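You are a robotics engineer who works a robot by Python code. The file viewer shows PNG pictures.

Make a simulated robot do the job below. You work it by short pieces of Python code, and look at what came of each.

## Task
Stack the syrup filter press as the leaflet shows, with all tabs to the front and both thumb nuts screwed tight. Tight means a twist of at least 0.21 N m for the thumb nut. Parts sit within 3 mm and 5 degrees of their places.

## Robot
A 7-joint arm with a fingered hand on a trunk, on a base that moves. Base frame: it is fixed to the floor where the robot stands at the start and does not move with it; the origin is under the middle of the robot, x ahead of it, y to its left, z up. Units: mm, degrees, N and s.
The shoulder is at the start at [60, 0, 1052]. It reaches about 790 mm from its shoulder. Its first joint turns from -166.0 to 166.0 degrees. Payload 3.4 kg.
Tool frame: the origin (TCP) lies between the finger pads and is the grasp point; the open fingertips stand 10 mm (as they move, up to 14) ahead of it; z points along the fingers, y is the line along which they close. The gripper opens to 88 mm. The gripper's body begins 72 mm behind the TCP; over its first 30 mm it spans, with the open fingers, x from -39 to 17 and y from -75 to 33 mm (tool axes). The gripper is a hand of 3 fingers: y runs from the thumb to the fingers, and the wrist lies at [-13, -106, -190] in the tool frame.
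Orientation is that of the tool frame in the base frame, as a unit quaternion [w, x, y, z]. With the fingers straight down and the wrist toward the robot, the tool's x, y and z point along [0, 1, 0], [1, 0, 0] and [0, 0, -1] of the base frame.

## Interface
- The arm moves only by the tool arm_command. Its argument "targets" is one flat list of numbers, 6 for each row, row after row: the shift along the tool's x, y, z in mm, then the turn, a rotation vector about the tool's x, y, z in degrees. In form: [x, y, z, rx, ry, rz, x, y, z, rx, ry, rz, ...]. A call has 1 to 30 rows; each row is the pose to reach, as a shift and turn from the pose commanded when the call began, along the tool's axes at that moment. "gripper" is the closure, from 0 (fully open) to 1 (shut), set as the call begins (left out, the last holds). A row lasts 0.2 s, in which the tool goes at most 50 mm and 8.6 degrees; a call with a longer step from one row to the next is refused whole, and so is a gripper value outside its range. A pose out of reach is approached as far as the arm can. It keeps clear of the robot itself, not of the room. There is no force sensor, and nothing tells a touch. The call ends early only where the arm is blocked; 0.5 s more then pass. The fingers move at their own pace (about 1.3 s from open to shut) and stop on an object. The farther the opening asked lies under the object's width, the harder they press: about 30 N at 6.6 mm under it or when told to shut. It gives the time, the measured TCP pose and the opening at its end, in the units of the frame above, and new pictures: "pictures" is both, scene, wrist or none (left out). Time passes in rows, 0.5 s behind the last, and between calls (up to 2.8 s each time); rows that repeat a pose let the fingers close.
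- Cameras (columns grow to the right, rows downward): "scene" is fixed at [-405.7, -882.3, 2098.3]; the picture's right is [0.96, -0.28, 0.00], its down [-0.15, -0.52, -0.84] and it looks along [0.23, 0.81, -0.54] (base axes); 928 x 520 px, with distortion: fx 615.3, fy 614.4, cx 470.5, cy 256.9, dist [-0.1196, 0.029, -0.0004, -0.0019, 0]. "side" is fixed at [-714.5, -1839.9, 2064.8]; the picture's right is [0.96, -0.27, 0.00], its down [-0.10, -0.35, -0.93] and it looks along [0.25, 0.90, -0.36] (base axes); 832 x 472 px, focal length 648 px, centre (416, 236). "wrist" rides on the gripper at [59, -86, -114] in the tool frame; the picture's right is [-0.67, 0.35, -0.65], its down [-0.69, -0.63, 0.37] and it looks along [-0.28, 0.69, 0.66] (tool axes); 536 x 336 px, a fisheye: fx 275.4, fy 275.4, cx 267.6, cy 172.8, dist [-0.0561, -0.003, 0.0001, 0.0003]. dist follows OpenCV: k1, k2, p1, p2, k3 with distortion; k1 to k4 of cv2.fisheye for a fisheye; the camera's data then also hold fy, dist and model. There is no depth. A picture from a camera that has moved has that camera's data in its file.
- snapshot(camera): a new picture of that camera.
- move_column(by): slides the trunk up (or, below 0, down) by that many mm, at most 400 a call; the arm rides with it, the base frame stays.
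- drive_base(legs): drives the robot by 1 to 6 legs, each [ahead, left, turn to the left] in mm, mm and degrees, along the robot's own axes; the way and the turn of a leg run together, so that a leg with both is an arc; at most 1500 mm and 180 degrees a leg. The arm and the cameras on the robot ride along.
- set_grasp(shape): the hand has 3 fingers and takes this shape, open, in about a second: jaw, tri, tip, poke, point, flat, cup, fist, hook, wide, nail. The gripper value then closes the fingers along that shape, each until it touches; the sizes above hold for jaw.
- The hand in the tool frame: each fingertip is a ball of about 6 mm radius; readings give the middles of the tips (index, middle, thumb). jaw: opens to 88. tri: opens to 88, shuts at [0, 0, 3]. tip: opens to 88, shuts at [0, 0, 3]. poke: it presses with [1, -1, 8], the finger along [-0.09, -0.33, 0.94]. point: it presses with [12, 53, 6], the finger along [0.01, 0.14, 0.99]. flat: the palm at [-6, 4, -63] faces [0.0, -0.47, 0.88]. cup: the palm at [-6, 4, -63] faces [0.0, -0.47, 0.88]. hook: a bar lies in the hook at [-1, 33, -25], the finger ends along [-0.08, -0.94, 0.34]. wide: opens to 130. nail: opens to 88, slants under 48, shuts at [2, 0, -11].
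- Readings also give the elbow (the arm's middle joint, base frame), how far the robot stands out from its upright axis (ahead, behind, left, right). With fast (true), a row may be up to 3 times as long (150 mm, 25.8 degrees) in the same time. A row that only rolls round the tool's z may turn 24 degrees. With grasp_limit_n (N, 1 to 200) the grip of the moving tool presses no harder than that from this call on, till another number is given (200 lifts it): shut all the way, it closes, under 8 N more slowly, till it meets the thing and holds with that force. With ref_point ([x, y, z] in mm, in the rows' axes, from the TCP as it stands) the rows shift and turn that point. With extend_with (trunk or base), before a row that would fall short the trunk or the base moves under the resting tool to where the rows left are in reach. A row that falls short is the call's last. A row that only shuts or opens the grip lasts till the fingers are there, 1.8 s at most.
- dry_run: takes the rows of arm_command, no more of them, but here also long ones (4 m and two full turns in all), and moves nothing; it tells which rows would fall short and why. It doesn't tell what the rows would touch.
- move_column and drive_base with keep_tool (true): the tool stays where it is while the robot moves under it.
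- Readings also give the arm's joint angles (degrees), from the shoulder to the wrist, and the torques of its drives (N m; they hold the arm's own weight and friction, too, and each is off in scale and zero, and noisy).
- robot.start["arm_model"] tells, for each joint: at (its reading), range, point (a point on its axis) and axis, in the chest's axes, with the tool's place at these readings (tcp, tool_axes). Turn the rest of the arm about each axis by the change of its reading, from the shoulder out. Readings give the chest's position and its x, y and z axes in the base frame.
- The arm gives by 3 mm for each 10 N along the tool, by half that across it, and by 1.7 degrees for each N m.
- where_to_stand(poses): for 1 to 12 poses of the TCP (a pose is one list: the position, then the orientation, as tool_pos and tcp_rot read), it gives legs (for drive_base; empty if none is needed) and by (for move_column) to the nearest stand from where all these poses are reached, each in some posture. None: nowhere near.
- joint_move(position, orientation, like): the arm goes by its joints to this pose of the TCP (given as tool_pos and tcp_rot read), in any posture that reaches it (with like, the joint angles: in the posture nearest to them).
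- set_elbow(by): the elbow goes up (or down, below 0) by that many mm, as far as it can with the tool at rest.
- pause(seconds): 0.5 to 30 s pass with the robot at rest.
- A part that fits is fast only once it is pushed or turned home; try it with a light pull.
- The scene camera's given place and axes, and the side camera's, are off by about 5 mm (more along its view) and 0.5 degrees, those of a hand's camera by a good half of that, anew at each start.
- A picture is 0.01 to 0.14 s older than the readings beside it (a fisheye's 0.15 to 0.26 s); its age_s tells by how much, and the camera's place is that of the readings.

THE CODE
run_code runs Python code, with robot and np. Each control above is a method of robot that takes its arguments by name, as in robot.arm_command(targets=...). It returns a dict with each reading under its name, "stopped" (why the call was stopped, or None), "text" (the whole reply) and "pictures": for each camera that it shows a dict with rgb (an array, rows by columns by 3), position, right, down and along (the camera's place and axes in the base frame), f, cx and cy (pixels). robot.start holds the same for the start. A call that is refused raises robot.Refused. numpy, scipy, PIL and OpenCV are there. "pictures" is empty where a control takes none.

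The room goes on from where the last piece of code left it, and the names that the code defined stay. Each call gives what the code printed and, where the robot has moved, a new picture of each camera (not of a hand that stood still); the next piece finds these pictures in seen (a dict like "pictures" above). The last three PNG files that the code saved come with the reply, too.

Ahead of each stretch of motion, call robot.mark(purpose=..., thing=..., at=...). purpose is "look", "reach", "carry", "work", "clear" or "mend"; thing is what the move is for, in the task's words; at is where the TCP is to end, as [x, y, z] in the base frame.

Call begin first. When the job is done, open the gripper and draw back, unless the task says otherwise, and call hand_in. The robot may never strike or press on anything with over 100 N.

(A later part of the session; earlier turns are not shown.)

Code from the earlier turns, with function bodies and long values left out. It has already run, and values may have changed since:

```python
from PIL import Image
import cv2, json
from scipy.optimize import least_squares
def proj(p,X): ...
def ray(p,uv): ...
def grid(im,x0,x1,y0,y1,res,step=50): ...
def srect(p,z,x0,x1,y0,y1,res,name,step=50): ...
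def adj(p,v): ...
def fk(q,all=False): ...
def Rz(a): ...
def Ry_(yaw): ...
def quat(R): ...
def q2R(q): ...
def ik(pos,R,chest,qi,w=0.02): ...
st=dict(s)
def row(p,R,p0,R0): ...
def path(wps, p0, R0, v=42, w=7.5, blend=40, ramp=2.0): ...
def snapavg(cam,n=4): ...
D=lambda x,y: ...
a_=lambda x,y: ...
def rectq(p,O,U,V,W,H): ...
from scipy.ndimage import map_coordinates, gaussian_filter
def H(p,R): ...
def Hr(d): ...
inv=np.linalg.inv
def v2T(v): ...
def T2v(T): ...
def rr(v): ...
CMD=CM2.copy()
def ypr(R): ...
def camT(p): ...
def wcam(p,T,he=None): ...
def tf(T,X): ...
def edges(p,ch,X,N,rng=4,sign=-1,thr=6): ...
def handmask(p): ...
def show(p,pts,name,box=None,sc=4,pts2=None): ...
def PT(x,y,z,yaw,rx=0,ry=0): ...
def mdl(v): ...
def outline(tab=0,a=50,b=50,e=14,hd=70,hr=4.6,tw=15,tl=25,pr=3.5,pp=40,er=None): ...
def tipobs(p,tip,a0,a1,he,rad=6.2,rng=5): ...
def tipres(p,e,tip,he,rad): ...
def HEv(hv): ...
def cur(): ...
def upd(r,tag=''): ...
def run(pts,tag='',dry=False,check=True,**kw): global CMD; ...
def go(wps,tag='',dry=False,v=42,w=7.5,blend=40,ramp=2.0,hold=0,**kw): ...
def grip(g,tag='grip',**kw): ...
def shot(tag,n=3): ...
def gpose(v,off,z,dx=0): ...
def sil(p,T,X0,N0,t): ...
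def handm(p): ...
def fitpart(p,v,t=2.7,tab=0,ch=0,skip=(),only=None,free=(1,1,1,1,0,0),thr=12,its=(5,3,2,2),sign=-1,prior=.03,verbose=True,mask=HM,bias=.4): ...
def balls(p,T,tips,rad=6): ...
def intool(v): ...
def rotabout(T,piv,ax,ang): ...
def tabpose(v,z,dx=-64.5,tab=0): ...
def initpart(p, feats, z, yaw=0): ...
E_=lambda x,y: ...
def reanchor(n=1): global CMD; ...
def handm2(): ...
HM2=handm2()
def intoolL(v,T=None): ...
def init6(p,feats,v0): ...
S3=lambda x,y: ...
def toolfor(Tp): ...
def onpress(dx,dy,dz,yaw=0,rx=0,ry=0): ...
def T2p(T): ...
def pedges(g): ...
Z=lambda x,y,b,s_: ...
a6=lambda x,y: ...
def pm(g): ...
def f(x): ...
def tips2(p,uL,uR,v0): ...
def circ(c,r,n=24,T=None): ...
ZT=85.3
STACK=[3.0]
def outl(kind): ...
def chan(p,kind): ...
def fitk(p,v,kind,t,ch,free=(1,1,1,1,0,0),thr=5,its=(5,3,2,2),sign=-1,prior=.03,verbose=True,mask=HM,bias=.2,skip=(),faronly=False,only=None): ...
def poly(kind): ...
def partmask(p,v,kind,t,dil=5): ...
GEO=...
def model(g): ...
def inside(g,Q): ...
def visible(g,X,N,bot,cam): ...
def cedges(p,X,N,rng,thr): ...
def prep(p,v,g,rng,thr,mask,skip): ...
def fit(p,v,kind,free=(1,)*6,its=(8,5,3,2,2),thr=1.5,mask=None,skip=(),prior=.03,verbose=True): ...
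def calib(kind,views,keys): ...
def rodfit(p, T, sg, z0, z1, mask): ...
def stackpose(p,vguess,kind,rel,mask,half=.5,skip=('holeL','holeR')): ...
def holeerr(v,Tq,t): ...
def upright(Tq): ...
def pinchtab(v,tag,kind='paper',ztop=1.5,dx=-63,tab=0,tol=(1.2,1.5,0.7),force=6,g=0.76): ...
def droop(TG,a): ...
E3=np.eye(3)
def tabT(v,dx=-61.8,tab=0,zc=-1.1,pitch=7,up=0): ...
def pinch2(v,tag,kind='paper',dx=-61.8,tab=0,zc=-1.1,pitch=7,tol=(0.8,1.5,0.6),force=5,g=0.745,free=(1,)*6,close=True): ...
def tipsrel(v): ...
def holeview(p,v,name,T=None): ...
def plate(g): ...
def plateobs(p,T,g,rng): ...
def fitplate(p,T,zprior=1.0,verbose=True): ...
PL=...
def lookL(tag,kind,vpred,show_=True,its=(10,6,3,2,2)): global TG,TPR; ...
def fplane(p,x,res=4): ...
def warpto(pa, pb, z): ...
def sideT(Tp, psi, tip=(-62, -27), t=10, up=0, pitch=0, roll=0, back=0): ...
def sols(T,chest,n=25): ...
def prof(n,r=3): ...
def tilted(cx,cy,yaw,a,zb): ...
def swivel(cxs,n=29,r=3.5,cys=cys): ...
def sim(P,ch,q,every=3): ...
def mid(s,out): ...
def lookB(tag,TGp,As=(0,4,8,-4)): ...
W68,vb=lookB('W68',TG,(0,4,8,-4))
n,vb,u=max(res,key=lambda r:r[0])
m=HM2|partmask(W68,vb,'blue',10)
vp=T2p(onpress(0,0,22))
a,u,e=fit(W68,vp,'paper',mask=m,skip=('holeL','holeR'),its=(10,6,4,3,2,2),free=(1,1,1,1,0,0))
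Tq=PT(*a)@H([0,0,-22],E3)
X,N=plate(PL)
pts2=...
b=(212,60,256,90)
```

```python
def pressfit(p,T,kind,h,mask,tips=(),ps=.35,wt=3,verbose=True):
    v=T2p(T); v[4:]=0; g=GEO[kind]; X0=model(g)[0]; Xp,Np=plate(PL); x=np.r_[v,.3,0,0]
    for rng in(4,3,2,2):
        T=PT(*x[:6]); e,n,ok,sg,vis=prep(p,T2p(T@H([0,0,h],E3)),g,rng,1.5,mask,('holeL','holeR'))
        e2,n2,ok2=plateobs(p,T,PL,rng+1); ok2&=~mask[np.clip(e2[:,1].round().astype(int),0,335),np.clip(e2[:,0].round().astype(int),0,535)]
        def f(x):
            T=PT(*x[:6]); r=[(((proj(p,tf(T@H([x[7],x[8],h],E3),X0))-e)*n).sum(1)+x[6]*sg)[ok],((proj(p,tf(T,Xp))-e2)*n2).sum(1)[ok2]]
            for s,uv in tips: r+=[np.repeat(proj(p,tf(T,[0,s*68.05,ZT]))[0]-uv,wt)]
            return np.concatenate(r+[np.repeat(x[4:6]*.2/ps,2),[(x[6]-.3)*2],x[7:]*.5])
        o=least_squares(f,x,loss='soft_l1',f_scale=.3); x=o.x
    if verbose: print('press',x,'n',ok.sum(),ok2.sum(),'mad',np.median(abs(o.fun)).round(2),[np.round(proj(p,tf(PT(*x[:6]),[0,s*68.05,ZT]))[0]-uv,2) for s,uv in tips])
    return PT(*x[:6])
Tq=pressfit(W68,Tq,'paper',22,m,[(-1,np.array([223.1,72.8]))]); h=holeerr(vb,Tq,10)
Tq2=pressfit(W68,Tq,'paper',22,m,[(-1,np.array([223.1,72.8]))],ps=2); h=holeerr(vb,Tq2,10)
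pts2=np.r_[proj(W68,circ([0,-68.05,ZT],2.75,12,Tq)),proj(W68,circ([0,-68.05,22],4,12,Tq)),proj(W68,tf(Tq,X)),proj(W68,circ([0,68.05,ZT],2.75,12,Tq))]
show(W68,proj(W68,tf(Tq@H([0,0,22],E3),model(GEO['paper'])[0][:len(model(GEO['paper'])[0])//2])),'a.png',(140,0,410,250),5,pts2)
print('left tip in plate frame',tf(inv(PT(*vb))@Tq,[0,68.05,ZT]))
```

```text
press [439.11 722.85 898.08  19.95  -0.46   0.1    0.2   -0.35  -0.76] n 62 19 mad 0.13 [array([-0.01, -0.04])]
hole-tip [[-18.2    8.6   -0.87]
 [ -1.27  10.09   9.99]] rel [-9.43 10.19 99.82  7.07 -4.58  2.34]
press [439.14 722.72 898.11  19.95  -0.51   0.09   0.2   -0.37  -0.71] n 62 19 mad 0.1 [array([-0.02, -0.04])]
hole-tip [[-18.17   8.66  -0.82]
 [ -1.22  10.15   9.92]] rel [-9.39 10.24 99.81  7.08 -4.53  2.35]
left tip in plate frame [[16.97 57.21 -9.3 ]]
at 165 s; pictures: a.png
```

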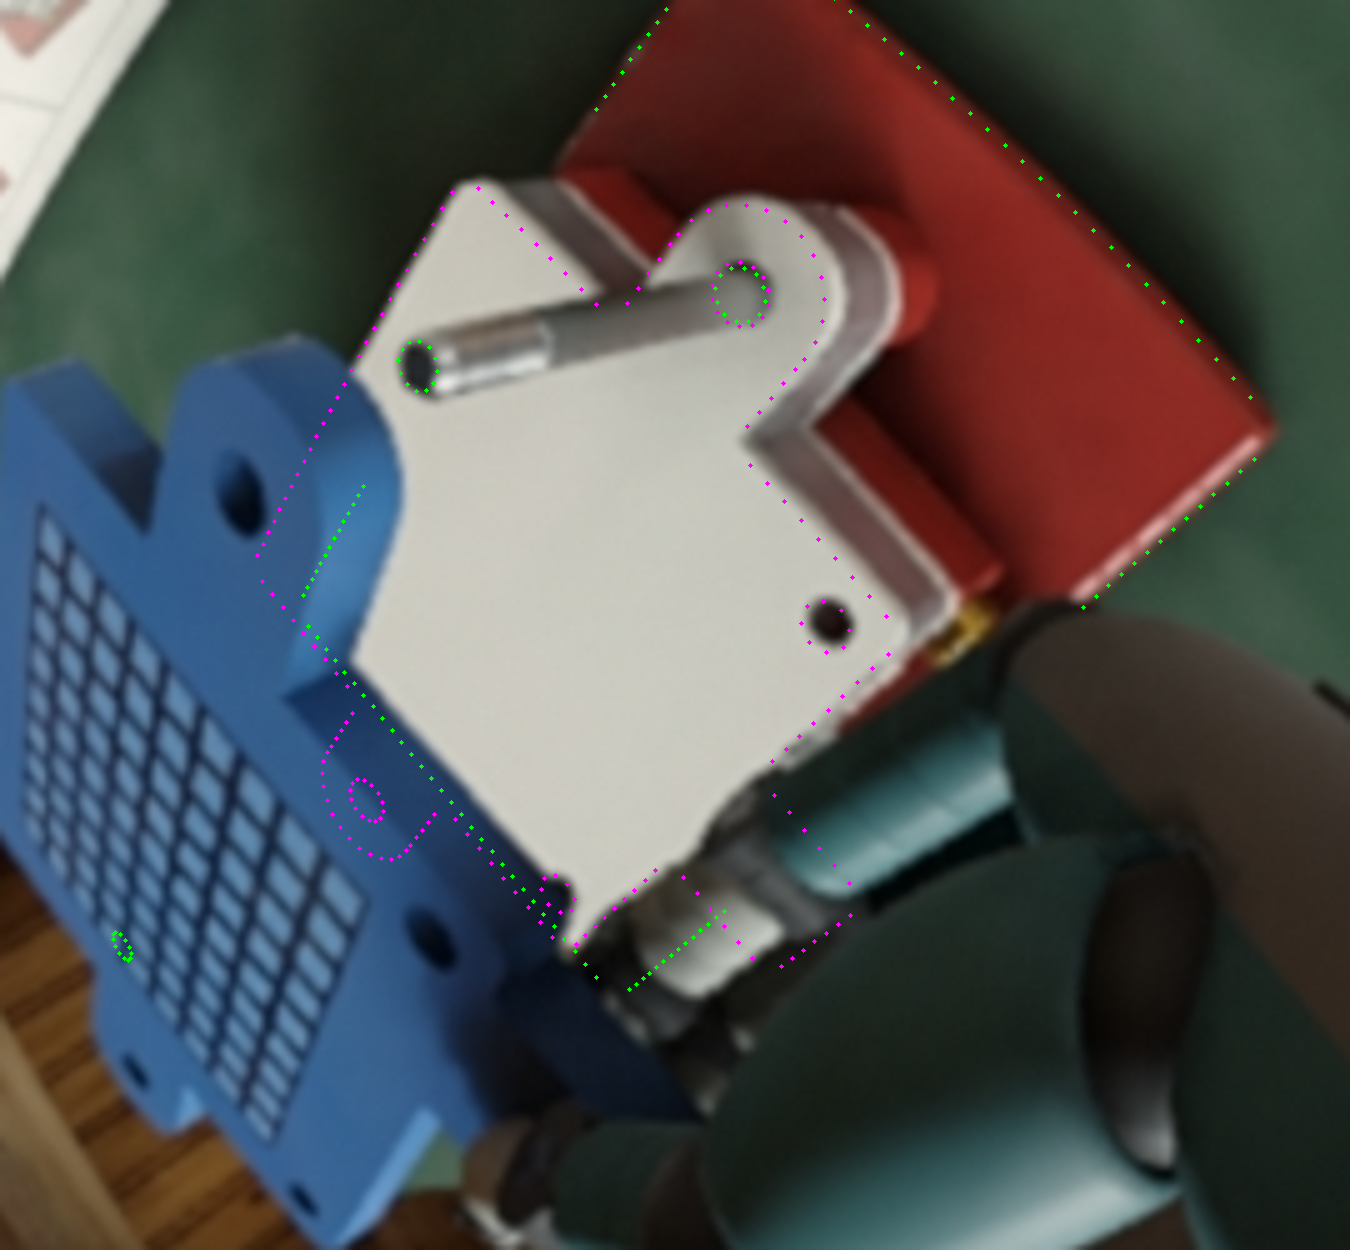

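```python
TPR=Tq@PT(0,0,0,0,0,0); TG=inv(CMD)@PT(*vb)
rel=T2p(inv(TPR)@PT(*vb))
w1=onpress(rel[0]-1,rel[1]-1,rel[2]+9,rel[3],-.5,1); w2=onpress(-1,.5,ZT+10+11,0.5,1,-.5)
go([toolfor(w1),toolfor(w2)],'alignB',v=5,w=2,blend=4,ramp=1.5)
def lookB2(tag,TGp):
    W=shot(tag,3); res=[]; Tp=CMD@TGp
    for dy,rx,a in [(0,0,0),(-4,0,0),(4,0,0),(0,-3,2),(-4,-3,0),(0,3,-2),(0,0,4),(0,0,-4)]:
        T=Tp@H([-62,-26,-5],E3)@PT(0,0,0,dy,rx,a)@H([62,26,5],E3)
        v_,u_,e_=fit(W,T2p(T),'blue',mask=HM2,its=(12,8,5,3,2,2),verbose=False); res.append((len(e_),v_,u_))
        if len(e_)>195: break
    n,v,u=max(res,key=lambda r:r[0]); print('blue',v,n,'change in hand',T2p(inv(TGp)@inv(CMD)@PT(*v))); tipsrel(v); print(st['fingertips'])
    return W,v,u
def showB(W,v,u,T,box=(140,0,410,290),sc=4.5):
    pts2=np.r_[proj(W,circ([0,-68.05,ZT],2.75,12,T)),proj(W,circ([0,-68.05,sum(STACK)],4,12,T)),proj(W,tf(T,plate(PL)[0])),proj(W,circ([0,68.05,ZT],2.75,12,T))]
    show(W,u,'a.png',box,sc,pts2)
W69,vb,u=lookB2('W69',TG)
m=HM2|partmask(W69,vb,'blue',10); Tq=pressfit(W69,TPR,'paper',22,m); h=holeerr(vb,Tq,10); showB(W69,vb,u,Tq)
```

```text
alignB | t 167.5 cmd [388.7  675.92 996.63] [ 32.03  69.76 120.41] dev [-3.6 -2.6 -1.4  0.1 -0.3  0.3] w 3.6 q [48.9, 81.4, 86.6, 112.8, -41.6, 25.5, 113.6] tq [-0.19, -6.66, 9.9, -1.37, 0.35, -0.89, -0.16] 
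blue [ 439.34  722.12 1006.61   18.41    0.87   -2.36] 187 change in hand [ 0.76 -2.11  2.25 -2.04  0.32 -1.99]
tips in part [[-55.0, -27.3, -14.3], [-70.8, -22.7, -14.8], [-64.5, -26.9, 3.2]]
[[5.2, 9.4, 1.7], [-10.8, 5.5, 1.8], [1.0, -10.1, 2.1]]
press [439.23 722.69 898.38  19.56  -0.02   0.2    0.13  -0.58   0.  ] n 58 9 mad 0.15 []
hole-tip [[ 1.32 -0.49 14.01]
 [-1.36 -0.45 11.87]] rel [ -0.47  -0.62 108.23  -1.15   0.9   -2.56]
at 167 s; pictures: scene, wrist, side, a.png
```

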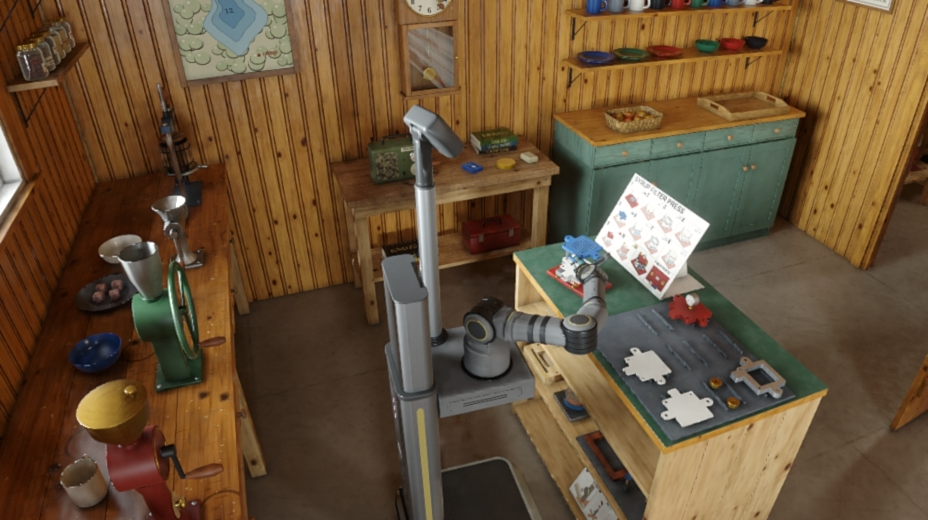

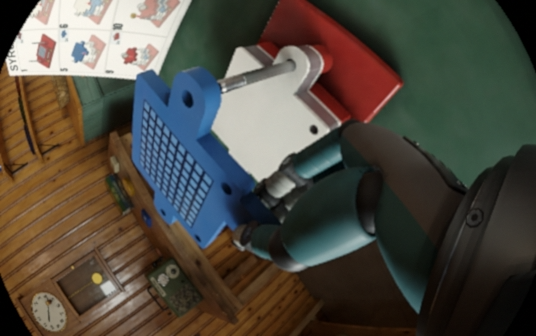

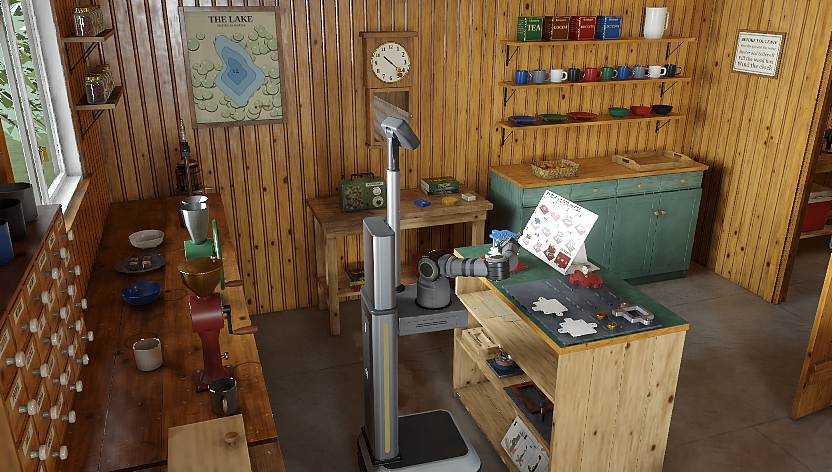

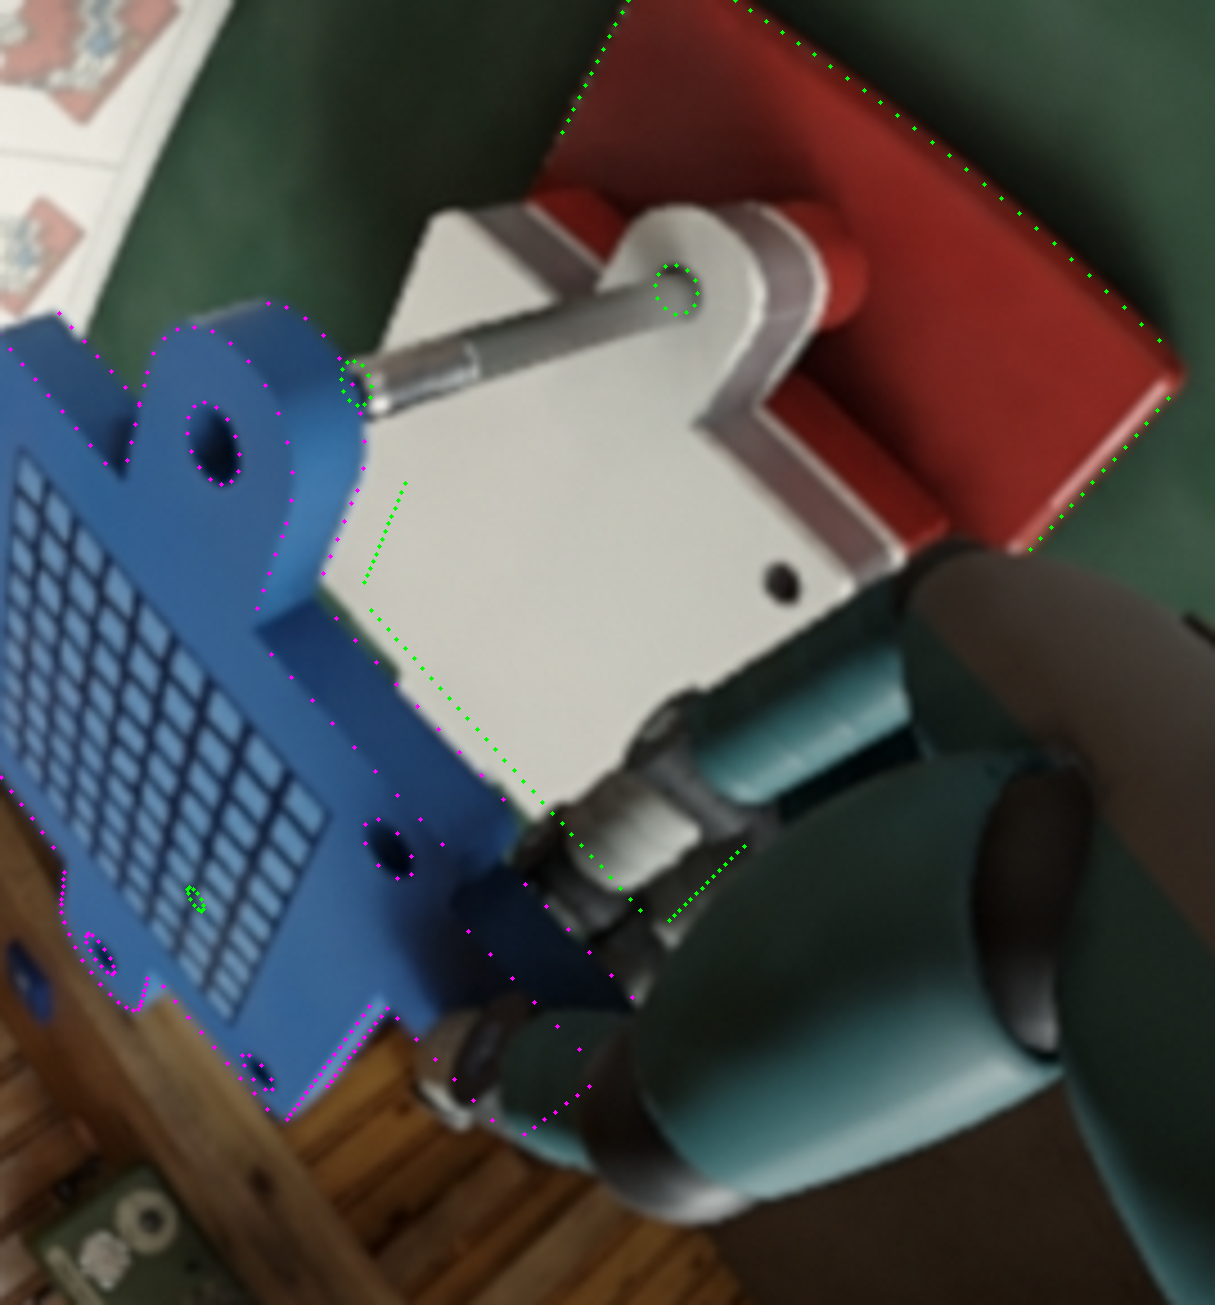

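```python
TPR=Tq; TG=inv(CMD)@PT(*vb)
go([toolfor(onpress(0,0,ZT+10+3.5,.25,.2,0))],'alignB',v=4,w=1.5,ramp=1)
W70,vb,u=lookB2('W70',TG)
m=HM2|partmask(W70,vb,'blue',10); Tq=pressfit(W70,TPR,'paper',22,m); h=holeerr(vb,Tq,10); showB(W70,vb,u,Tq)
```

```text
alignB | t 168.6 cmd [389.74 675.19 990.34] [ 33.21  72.41 120.17] dev [-2.7 -1.6 -0.7  0.3 -0.6 -0. ] w 5.0 q [47.8, 81.5, 86.5, 110.8, -40.5, 28.7, 113.4] tq [-0.48, -7.08, 10.49, -1.29, 0.52, -0.74, -0.13] 
blue [439.75 722.18 998.68  19.06  -0.17  -1.49] 187 change in hand [-0.04 -0.68  1.5  -0.75 -0.35 -1.69]
tips in part [[-55.0, -26.1, -12.4], [-69.6, -22.3, -14.9], [-65.0, -26.8, 1.8]]
[[5.4, 7.6, 3.1], [-9.9, 6.4, 2.5], [-0.4, -8.7, 1.9]]
press [439.09 723.18 895.56  20.29   0.22   1.31   0.38  -1.27   0.  ] n 54 10 mad 0.13 []
hole-tip [[-0.13 -0.86  7.39]
 [-3.07 -0.83  8.24]] rel [ -2.09  -0.77 103.1   -1.23  -0.36  -2.8 ]
at 169 s; pictures: scene, wrist, side, a.png
```

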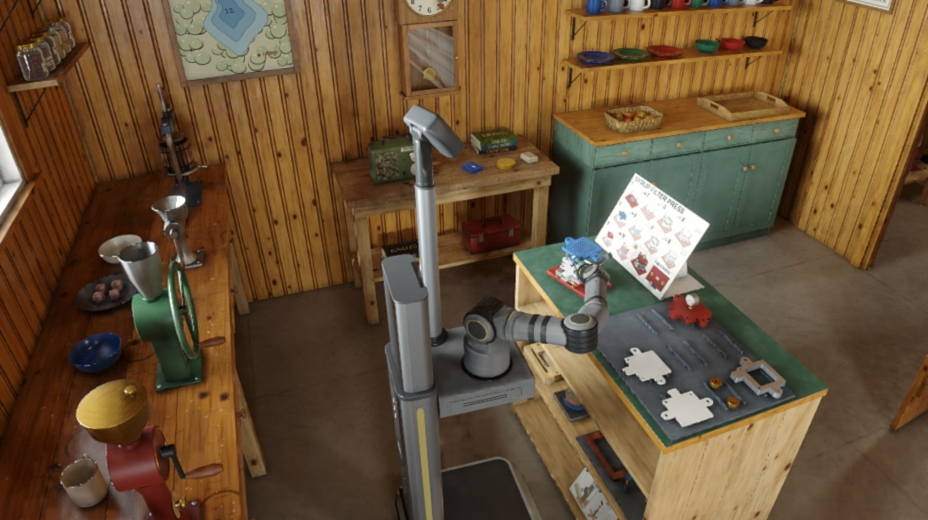

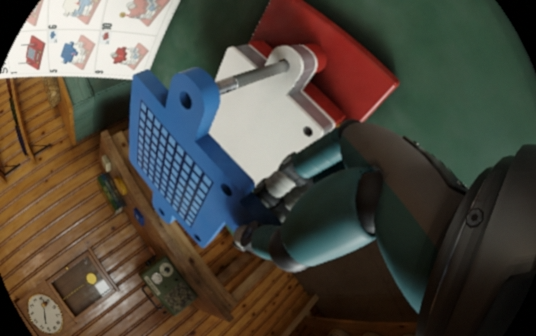

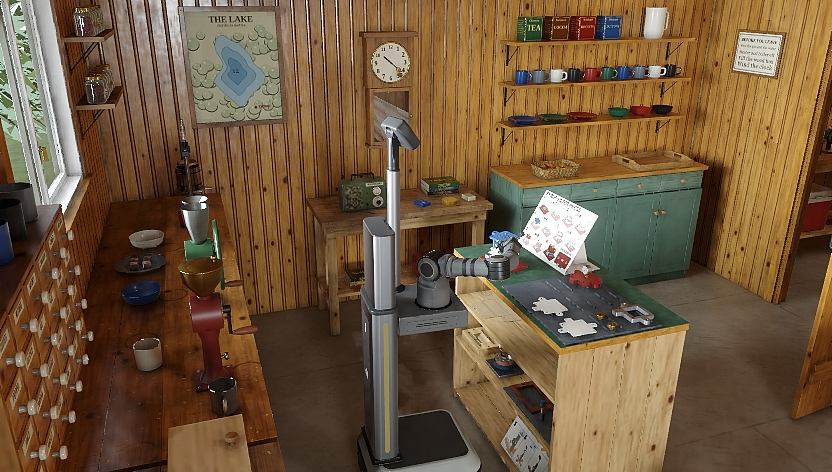

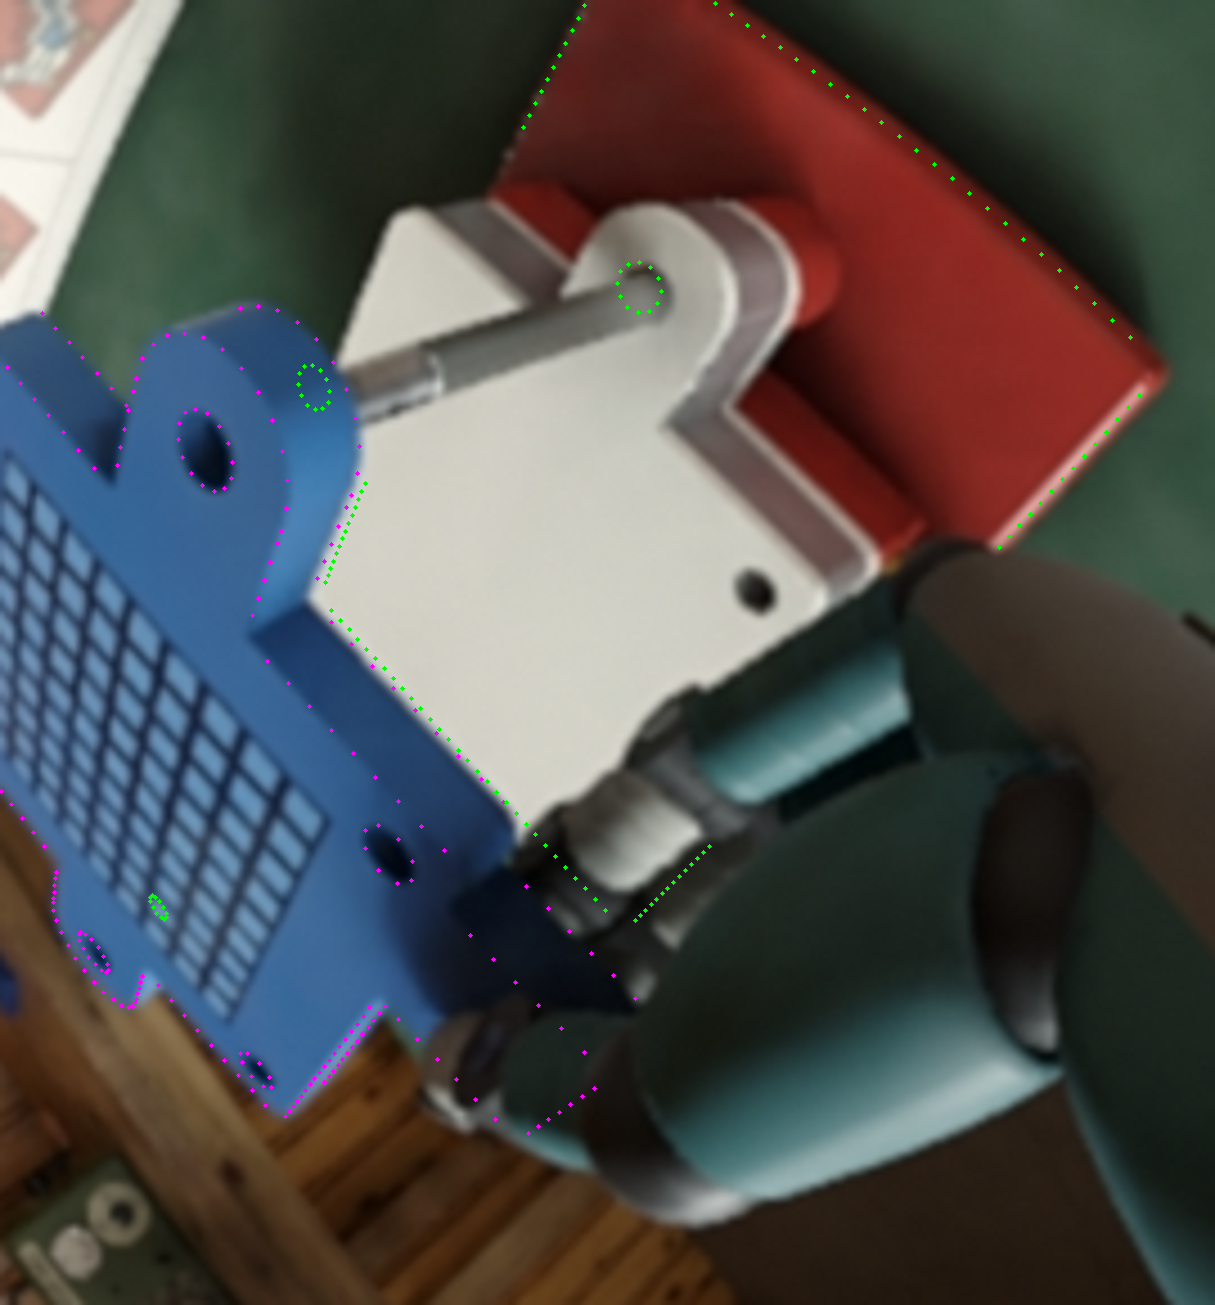

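```python
T68=pressfit(W68,PT(439.11,722.85,898.08,19.95,0,0),'paper',22,HM2|partmask(W68,[426.66,730.03,997.84,27.03,-5.02,2.5],'blue',10),[(-1,np.array([223.1,72.8]))])
def gray(p): 
    if 'g' not in p: p['g']=cv2.GaussianBlur(p['rgb'].astype(np.float32),(0,0),.6)
    return p['g']
def track(pa,Ta,pb,Tb,feats,mask=None,r=5,its=3,ps=.5,verbose=True):
    # feats: (point, normal) in press frame; photometric patch alignment -> pose of press in pb
    x=T2p(Tb)
    for it in range(its):
        Tb=PT(*x); obs=[]
        for P,Nn in feats:
            P=np.array(P,float); Nn=np.array(Nn,float); ub=proj(pb,tf(Tb,P))[0]
            U=ub+np.stack(np.meshgrid(np.arange(-r,r+1),np.arange(-r,r+1)),-1).reshape(-1,2)
            if U.min()<3 or U[:,1].max()>332: continue
            if mask is not None and mask[U[:,1].round().astype(int),U[:,0].round().astype(int)].mean()>.15: continue
            c=tf(inv(Tb),pb['position'])[0]; d=ray(pb,U)@Tb[:3,:3]; Xp=c+d*(((P-c)@Nn)/(d@Nn))[:,None]; ua=proj(pa,tf(Ta,Xp))
            sm=lambda p,u:np.stack([map_coordinates(gray(p)[...,k],[u[:,1],u[:,0]],order=3,prefilter=False,mode='nearest') for k in range(3)],1)
            A=sm(pa,ua); A=A-A.mean(0); A/=A.std()
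            def f(s): B=sm(pb,U+s); B=B-B.mean(0); return (B/B.std()-A).ravel()
            o=min([least_squares(f,s0,diff_step=1e-2,x_scale=1) for s0 in ([.1,.1],[1.5,.1],[-1.5,.1],[.1,1.5],[.1,-1.5])[:5 if it==0 else 1]],key=lambda o:o.cost)
            Hh=o.jac.T@o.jac; w,V=np.linalg.eigh(Hh); Wm=(V*np.sqrt(np.minimum(w/max(w),1)))@V.T
            obs.append((P,ub+o.x,Wm,np.sqrt(2*o.cost/len(o.fun))))
        obs=[o for o in obs if o[3]<.45]
        o=least_squares(lambda x:np.r_[np.concatenate([Wm@(proj(pb,tf(PT(*x),P))[0]-u) for P,u,Wm,q in obs]),(x[4:]-T2p(Ta)[4:])*.2/ps],x,loss='soft_l1',f_scale=.25); x=o.x
    if verbose: print('track',x,len(obs),'res',np.round(o.fun[:-2],1).tolist())
    return PT(*x)
Zn=(0,0,1); Yn=(0,-1,0)
FE=[((-41.3,-41.7,22),Zn),((-41.3,40.3,22),Zn),((49,-49,22),Zn),((-49,-49,22),Zn),((-13,-50.7,22),Zn),((0,-81.7,22),Zn),((10,-78,22),Zn),((-10,-78,22),Zn),((0,-72,22),Zn),((49.7,-20,22),Zn),((49.7,-35,22),Zn),((-30,-50.7,22),Zn),
    ((-63.3,-100.3,-21.6),Zn),((61.5,-70,-21.6),Zn),((-63.3,-80,-21.6),Zn),((0,-100,-32),Zn),((30,-100,-32),Zn),((-30,-100,-32),Zn),((-13,-50,3),Yn),((-49,-49,3),Yn),((0,-81,3),Yn),
    ((0,-71,ZT-17),Yn),((0,-68,35),Yn),((0,-68,45),Yn),((0,-68,55),Yn),((0,-68,ZT-10),Yn)]
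T69=track(W68,T68,W69,T68,FE,HM2|partmask(W69,[439.34,722.12,1006.61,18.41,0.87,-2.36],'blue',10,3)); holeerr([439.34,722.12,1006.61,18.41,0.87,-2.36],T69,10)
Tq=track(W68,T68,W70,T69,FE,HM2|partmask(W70,vb,'blue',10,3)); h=holeerr(vb,Tq,10); showB(W70,vb,u,Tq)
```

```text
press [439.12 722.85 898.08  19.95  -0.46   0.1    0.2   -0.35  -0.75] n 62 19 mad 0.14 [array([-0.01, -0.04])]
track [439.42 724.01 897.49  19.16  -0.07  -0.06] 21 res [-0.0, -0.1, -0.1, -0.0, -0.0, 0.2, 0.1, -0.1, -0.1, -0.0, 0.4, -0.2, -0.2, 0.4, 0.0, -0.0, -0.3, -0.2, -0.5, -0.1, 0.0, -0.1, 0.2, -0.2, 0.1, 0.0, -0.1, -0.1, 0.6, 1.0, 0.1, 0.1, 0.1, -0.2, -0.1, 0.2, -0.7, 0.5, 0.3, -0.2, -1.2, 0.2]
hole-tip [[ 0.69 -1.74 14.94]
 [-1.05 -1.71 12.71]] rel [ -0.58  -1.89 109.11  -0.75   0.94  -2.3 ]
track [438.38 722.67 895.94  19.68  -0.1    0.37] 21 res [-0.0, -0.1, 0.0, 0.8, 0.0, 0.1, 0.0, -0.0, 0.0, 0.1, 0.4, -0.3, -0.3, 0.2, 0.0, 0.0, -0.0, -0.2, -0.3, -0.1, 0.8, -2.3, -0.2, 0.1, -0.4, -0.0, -0.2, -0.1, 0.3, 0.7, 0.3, 0.2, 0.3, -0.2, -0.1, -0.2, -0.8, 0.3, -0.0, -0.1, -4.2, 1.1]
hole-tip [[ 1.51 -1.12  7.37]
 [ 0.04 -1.11  7.53]] rel [  0.45  -1.1  102.74  -0.62  -0.07  -1.86]
at 169 s; pictures: a.png
```

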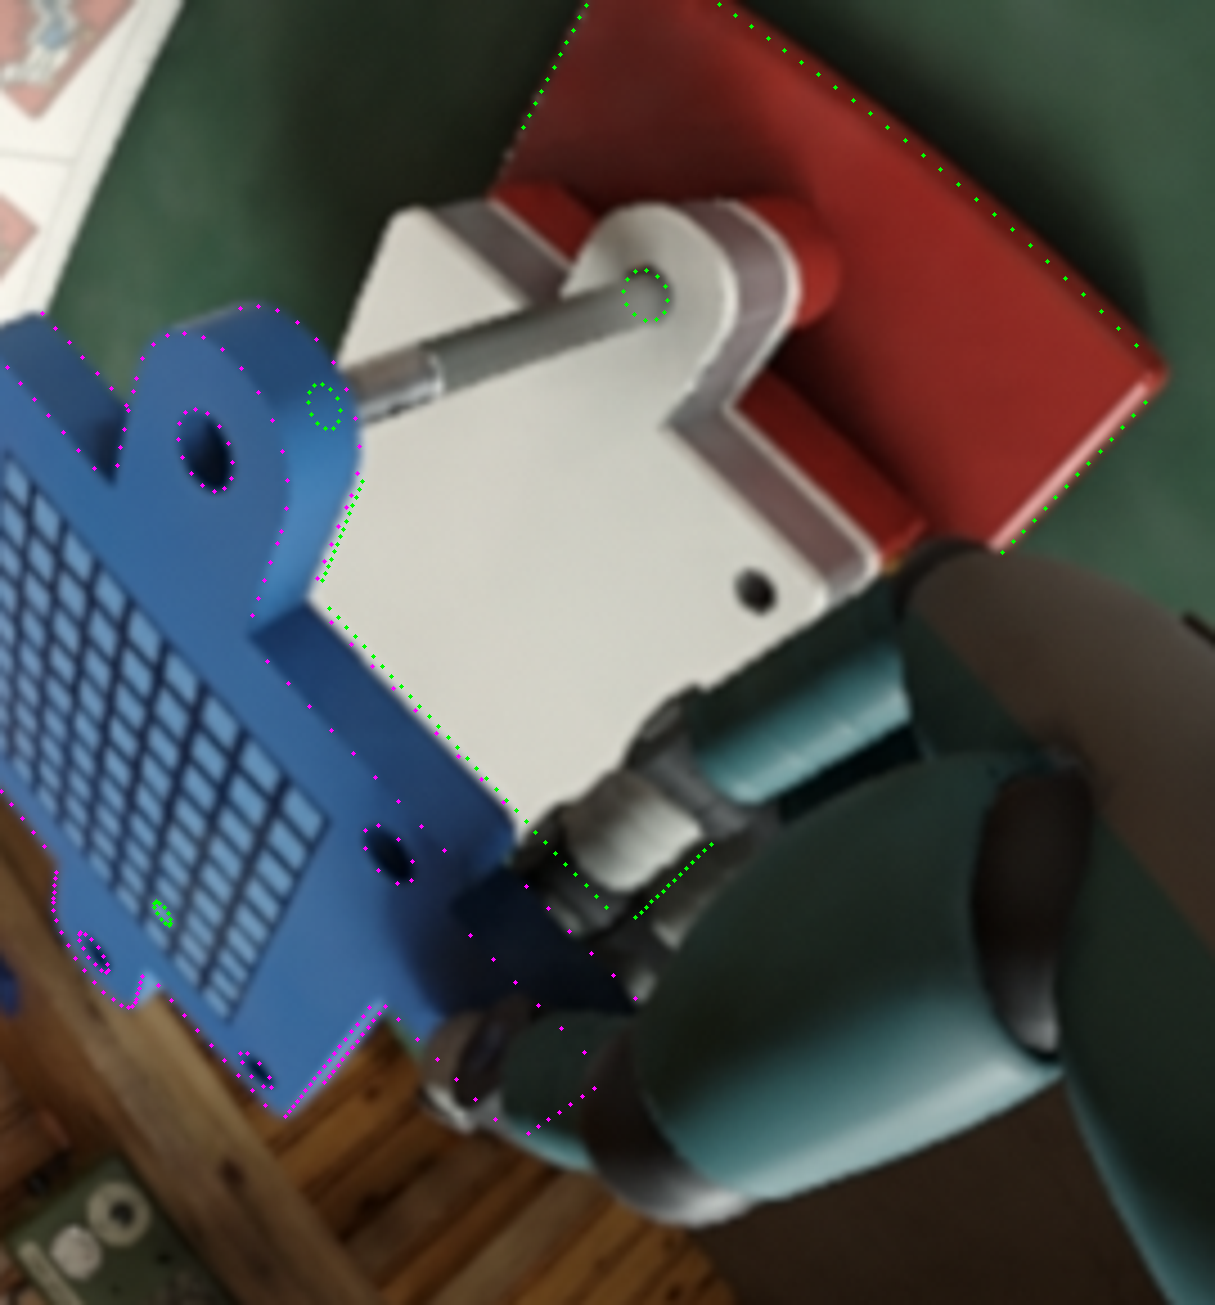

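```python
TPR=Tq; TG=inv(CMD)@PT(*vb)
go([toolfor(onpress(0,0,ZT+10+3.5,.25,0,0.3)),toolfor(onpress(0,0,ZT+10-10,.25,0,0.6))],'insertB',v=3,w=1.5,ramp=1,blend=2)
W71,vb,u=lookB2('W71',TG)
Tq=track(W68,T68,W71,TPR,FE,HM2|partmask(W71,vb,'blue',10,3)); h=holeerr(vb,Tq,10); showB(W71,vb,u,Tq)
```

```text
insertB | t 170.4 cmd [389.27 675.16 975.56] [ 36.54  74.77 122.74] dev [-3.3 -1.6 -0.9 -0.  -0.6  0.1] w 4.7 q [46.6, 82.4, 85.0, 109.1, -39.5, 30.7, 112.6] tq [-0.38, -7.21, 9.92, -1.36, 0.56, -0.67, -0.1] 
blue [436.89 721.26 990.94  19.23  -0.09  -8.34] 202 change in hand [-2.61 -0.98  9.66 -0.71  0.02 -9.31]
tips in part [[-54.9, -25.7, -13.3], [-69.3, -21.1, -14.2], [-64.4, -26.7, 2.8]]
[[5.4, 7.6, 3.1], [-9.7, 7.3, 3.6], [-2.1, -9.4, 1.4]]
track [438.36 722.61 895.7   19.42   0.05   0.24] 18 res [0.1, -0.1, 0.3, 0.6, -0.5, 1.0, -0.1, 0.2, 0.3, -0.5, -0.1, 0.3, 0.2, -0.1, 0.2, 0.1, -0.0, 0.2, -1.0, 0.7, -0.3, -0.1, 0.2, 0.0, 0.1, -0.2, 0.3, 0.2, 0.2, -0.1, -0.5, -0.1, -1.4, 0.4, -0.2, -0.2]
hole-tip [[-0.5  -0.73 -0.12]
 [-0.98 -0.73  0.22]] rel [-2.23 -0.7  95.24 -0.19 -0.14 -8.58]
at 170 s; pictures: scene, wrist, side, a.png
```

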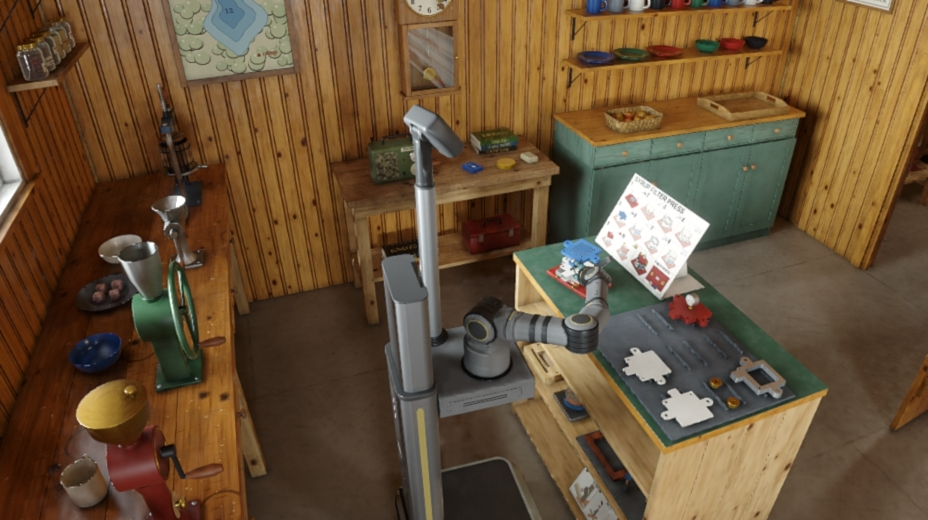

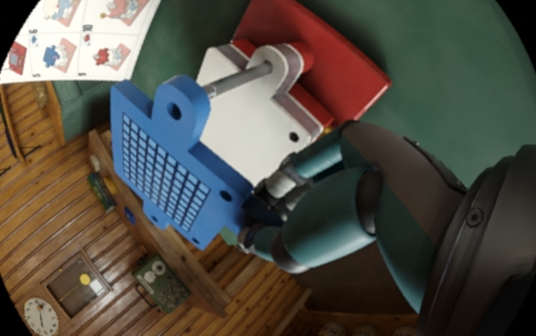

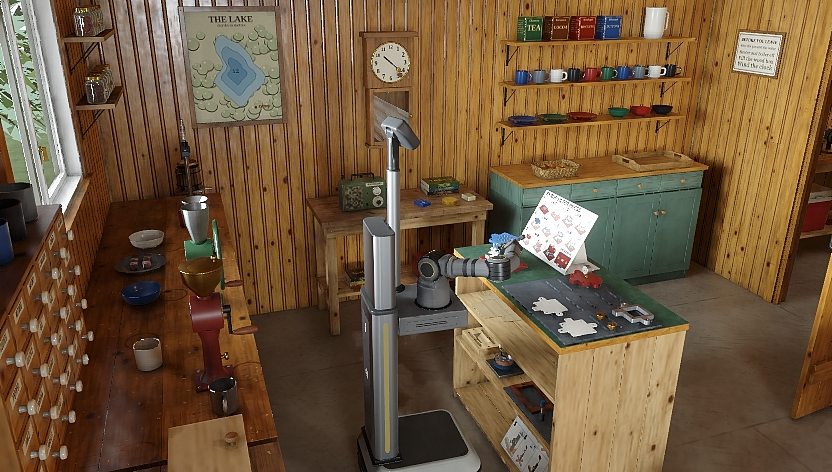

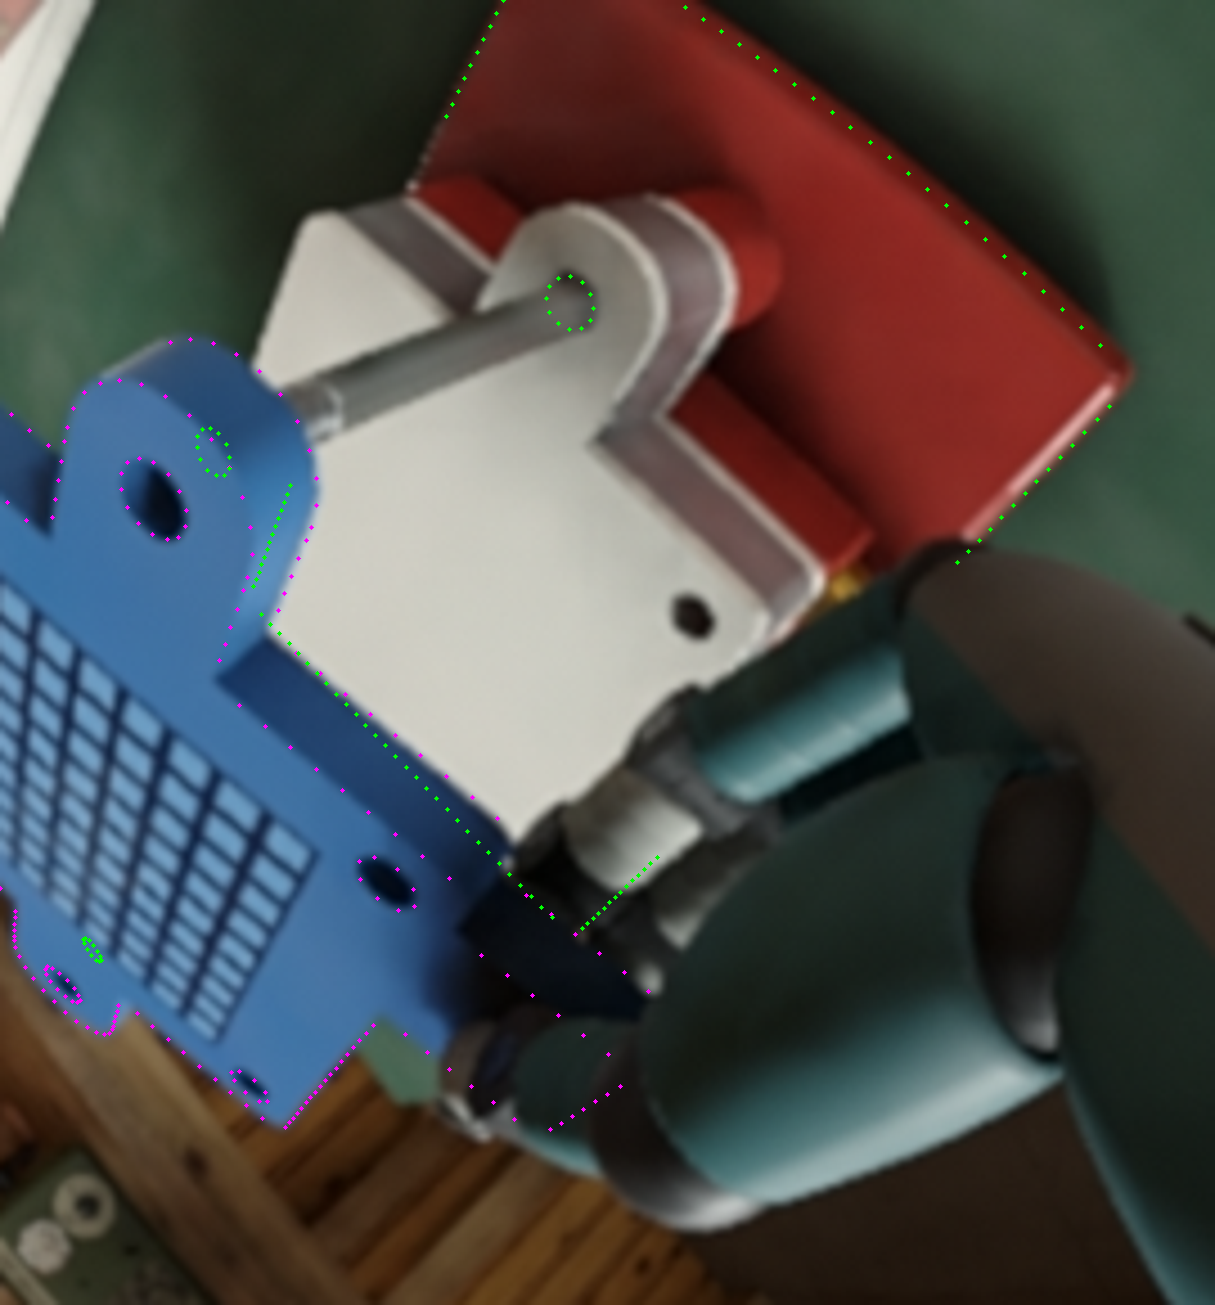

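```python
TPR=Tq
cx,cy=.6,.8
P=[toolfor(onpress(cx*.5,cy*.5,ZT+10-6,.35,0,1.8)),toolfor(onpress(cx,cy,ZT+10-4,.4,0,3))]
for a in (0,90,180,270,360):
    P.append(toolfor(onpress(cx+.9*np.cos(np.radians(a+45)),cy+.9*np.sin(np.radians(a+45)),ZT+10-4-a/360,.4,0,3)))
P.append(toolfor(onpress(cx,cy,ZT+10-6,.4,0,3)))
run(P,'seekB')
TGc=inv(CMD)@onpress(0,0,ZT+10-3,0,0,0)
W72,vb,u=lookB2('W72',TGc)
Tq=track(W68,T68,W72,TPR,FE,HM2|partmask(W72,vb,'blue',10,3)); h=holeerr(vb,Tq,10); showB(W72,vb,u,Tq)
```

```text
seekB | t 172.3 cmd [389.19 675.82 981.74] [ 39.81  76.87 126.22] dev [-2.  -1.1  0.5  0.2 -0.2  0.2] w 4.6 q [46.3, 81.9, 86.0, 108.5, -38.7, 32.7, 114.9] tq [0.11, -6.6, 10.26, -0.74, 0.48, -0.74, -0.2] 
blue [438.5  721.99 991.99  18.67  -1.13  -3.84] 203 change in hand [-0.48 -0.54  3.99 -0.76 -1.18 -4.08]
tips in part [[-55.0, -25.5, -13.1], [-69.3, -21.0, -14.5], [-63.7, -25.9, 2.3]]
[[5.4, 7.6, 3.1], [-9.7, 7.3, 3.6], [-1.1, -8.9, 2.6]]
track [439.63 722.37 895.16  19.22  -0.3   -0.18] 21 res [0.2, -0.4, -0.1, -0.2, 0.3, 0.4, -0.3, 0.5, 0.1, 0.0, -0.2, 0.4, 0.4, -0.4, -0.1, 0.1, 0.0, 0.1, 0.6, 0.3, -0.2, 0.3, -0.5, 0.1, -0.0, -0.1, 0.1, -0.0, 0.1, 0.2, 0.1, 0.0, 0.2, 0.4, 0.2, -0.0, -0.5, -0.2, -1.0, 0.2, -0.2, -0.1]
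hole-tip [[ 0.45 -0.65  0.56]
 [-0.95 -0.63  2.55]] rel [-0.89 -0.49 96.83 -0.56 -0.84 -3.66]
at 172 s; pictures: scene, wrist, side, a.png
```

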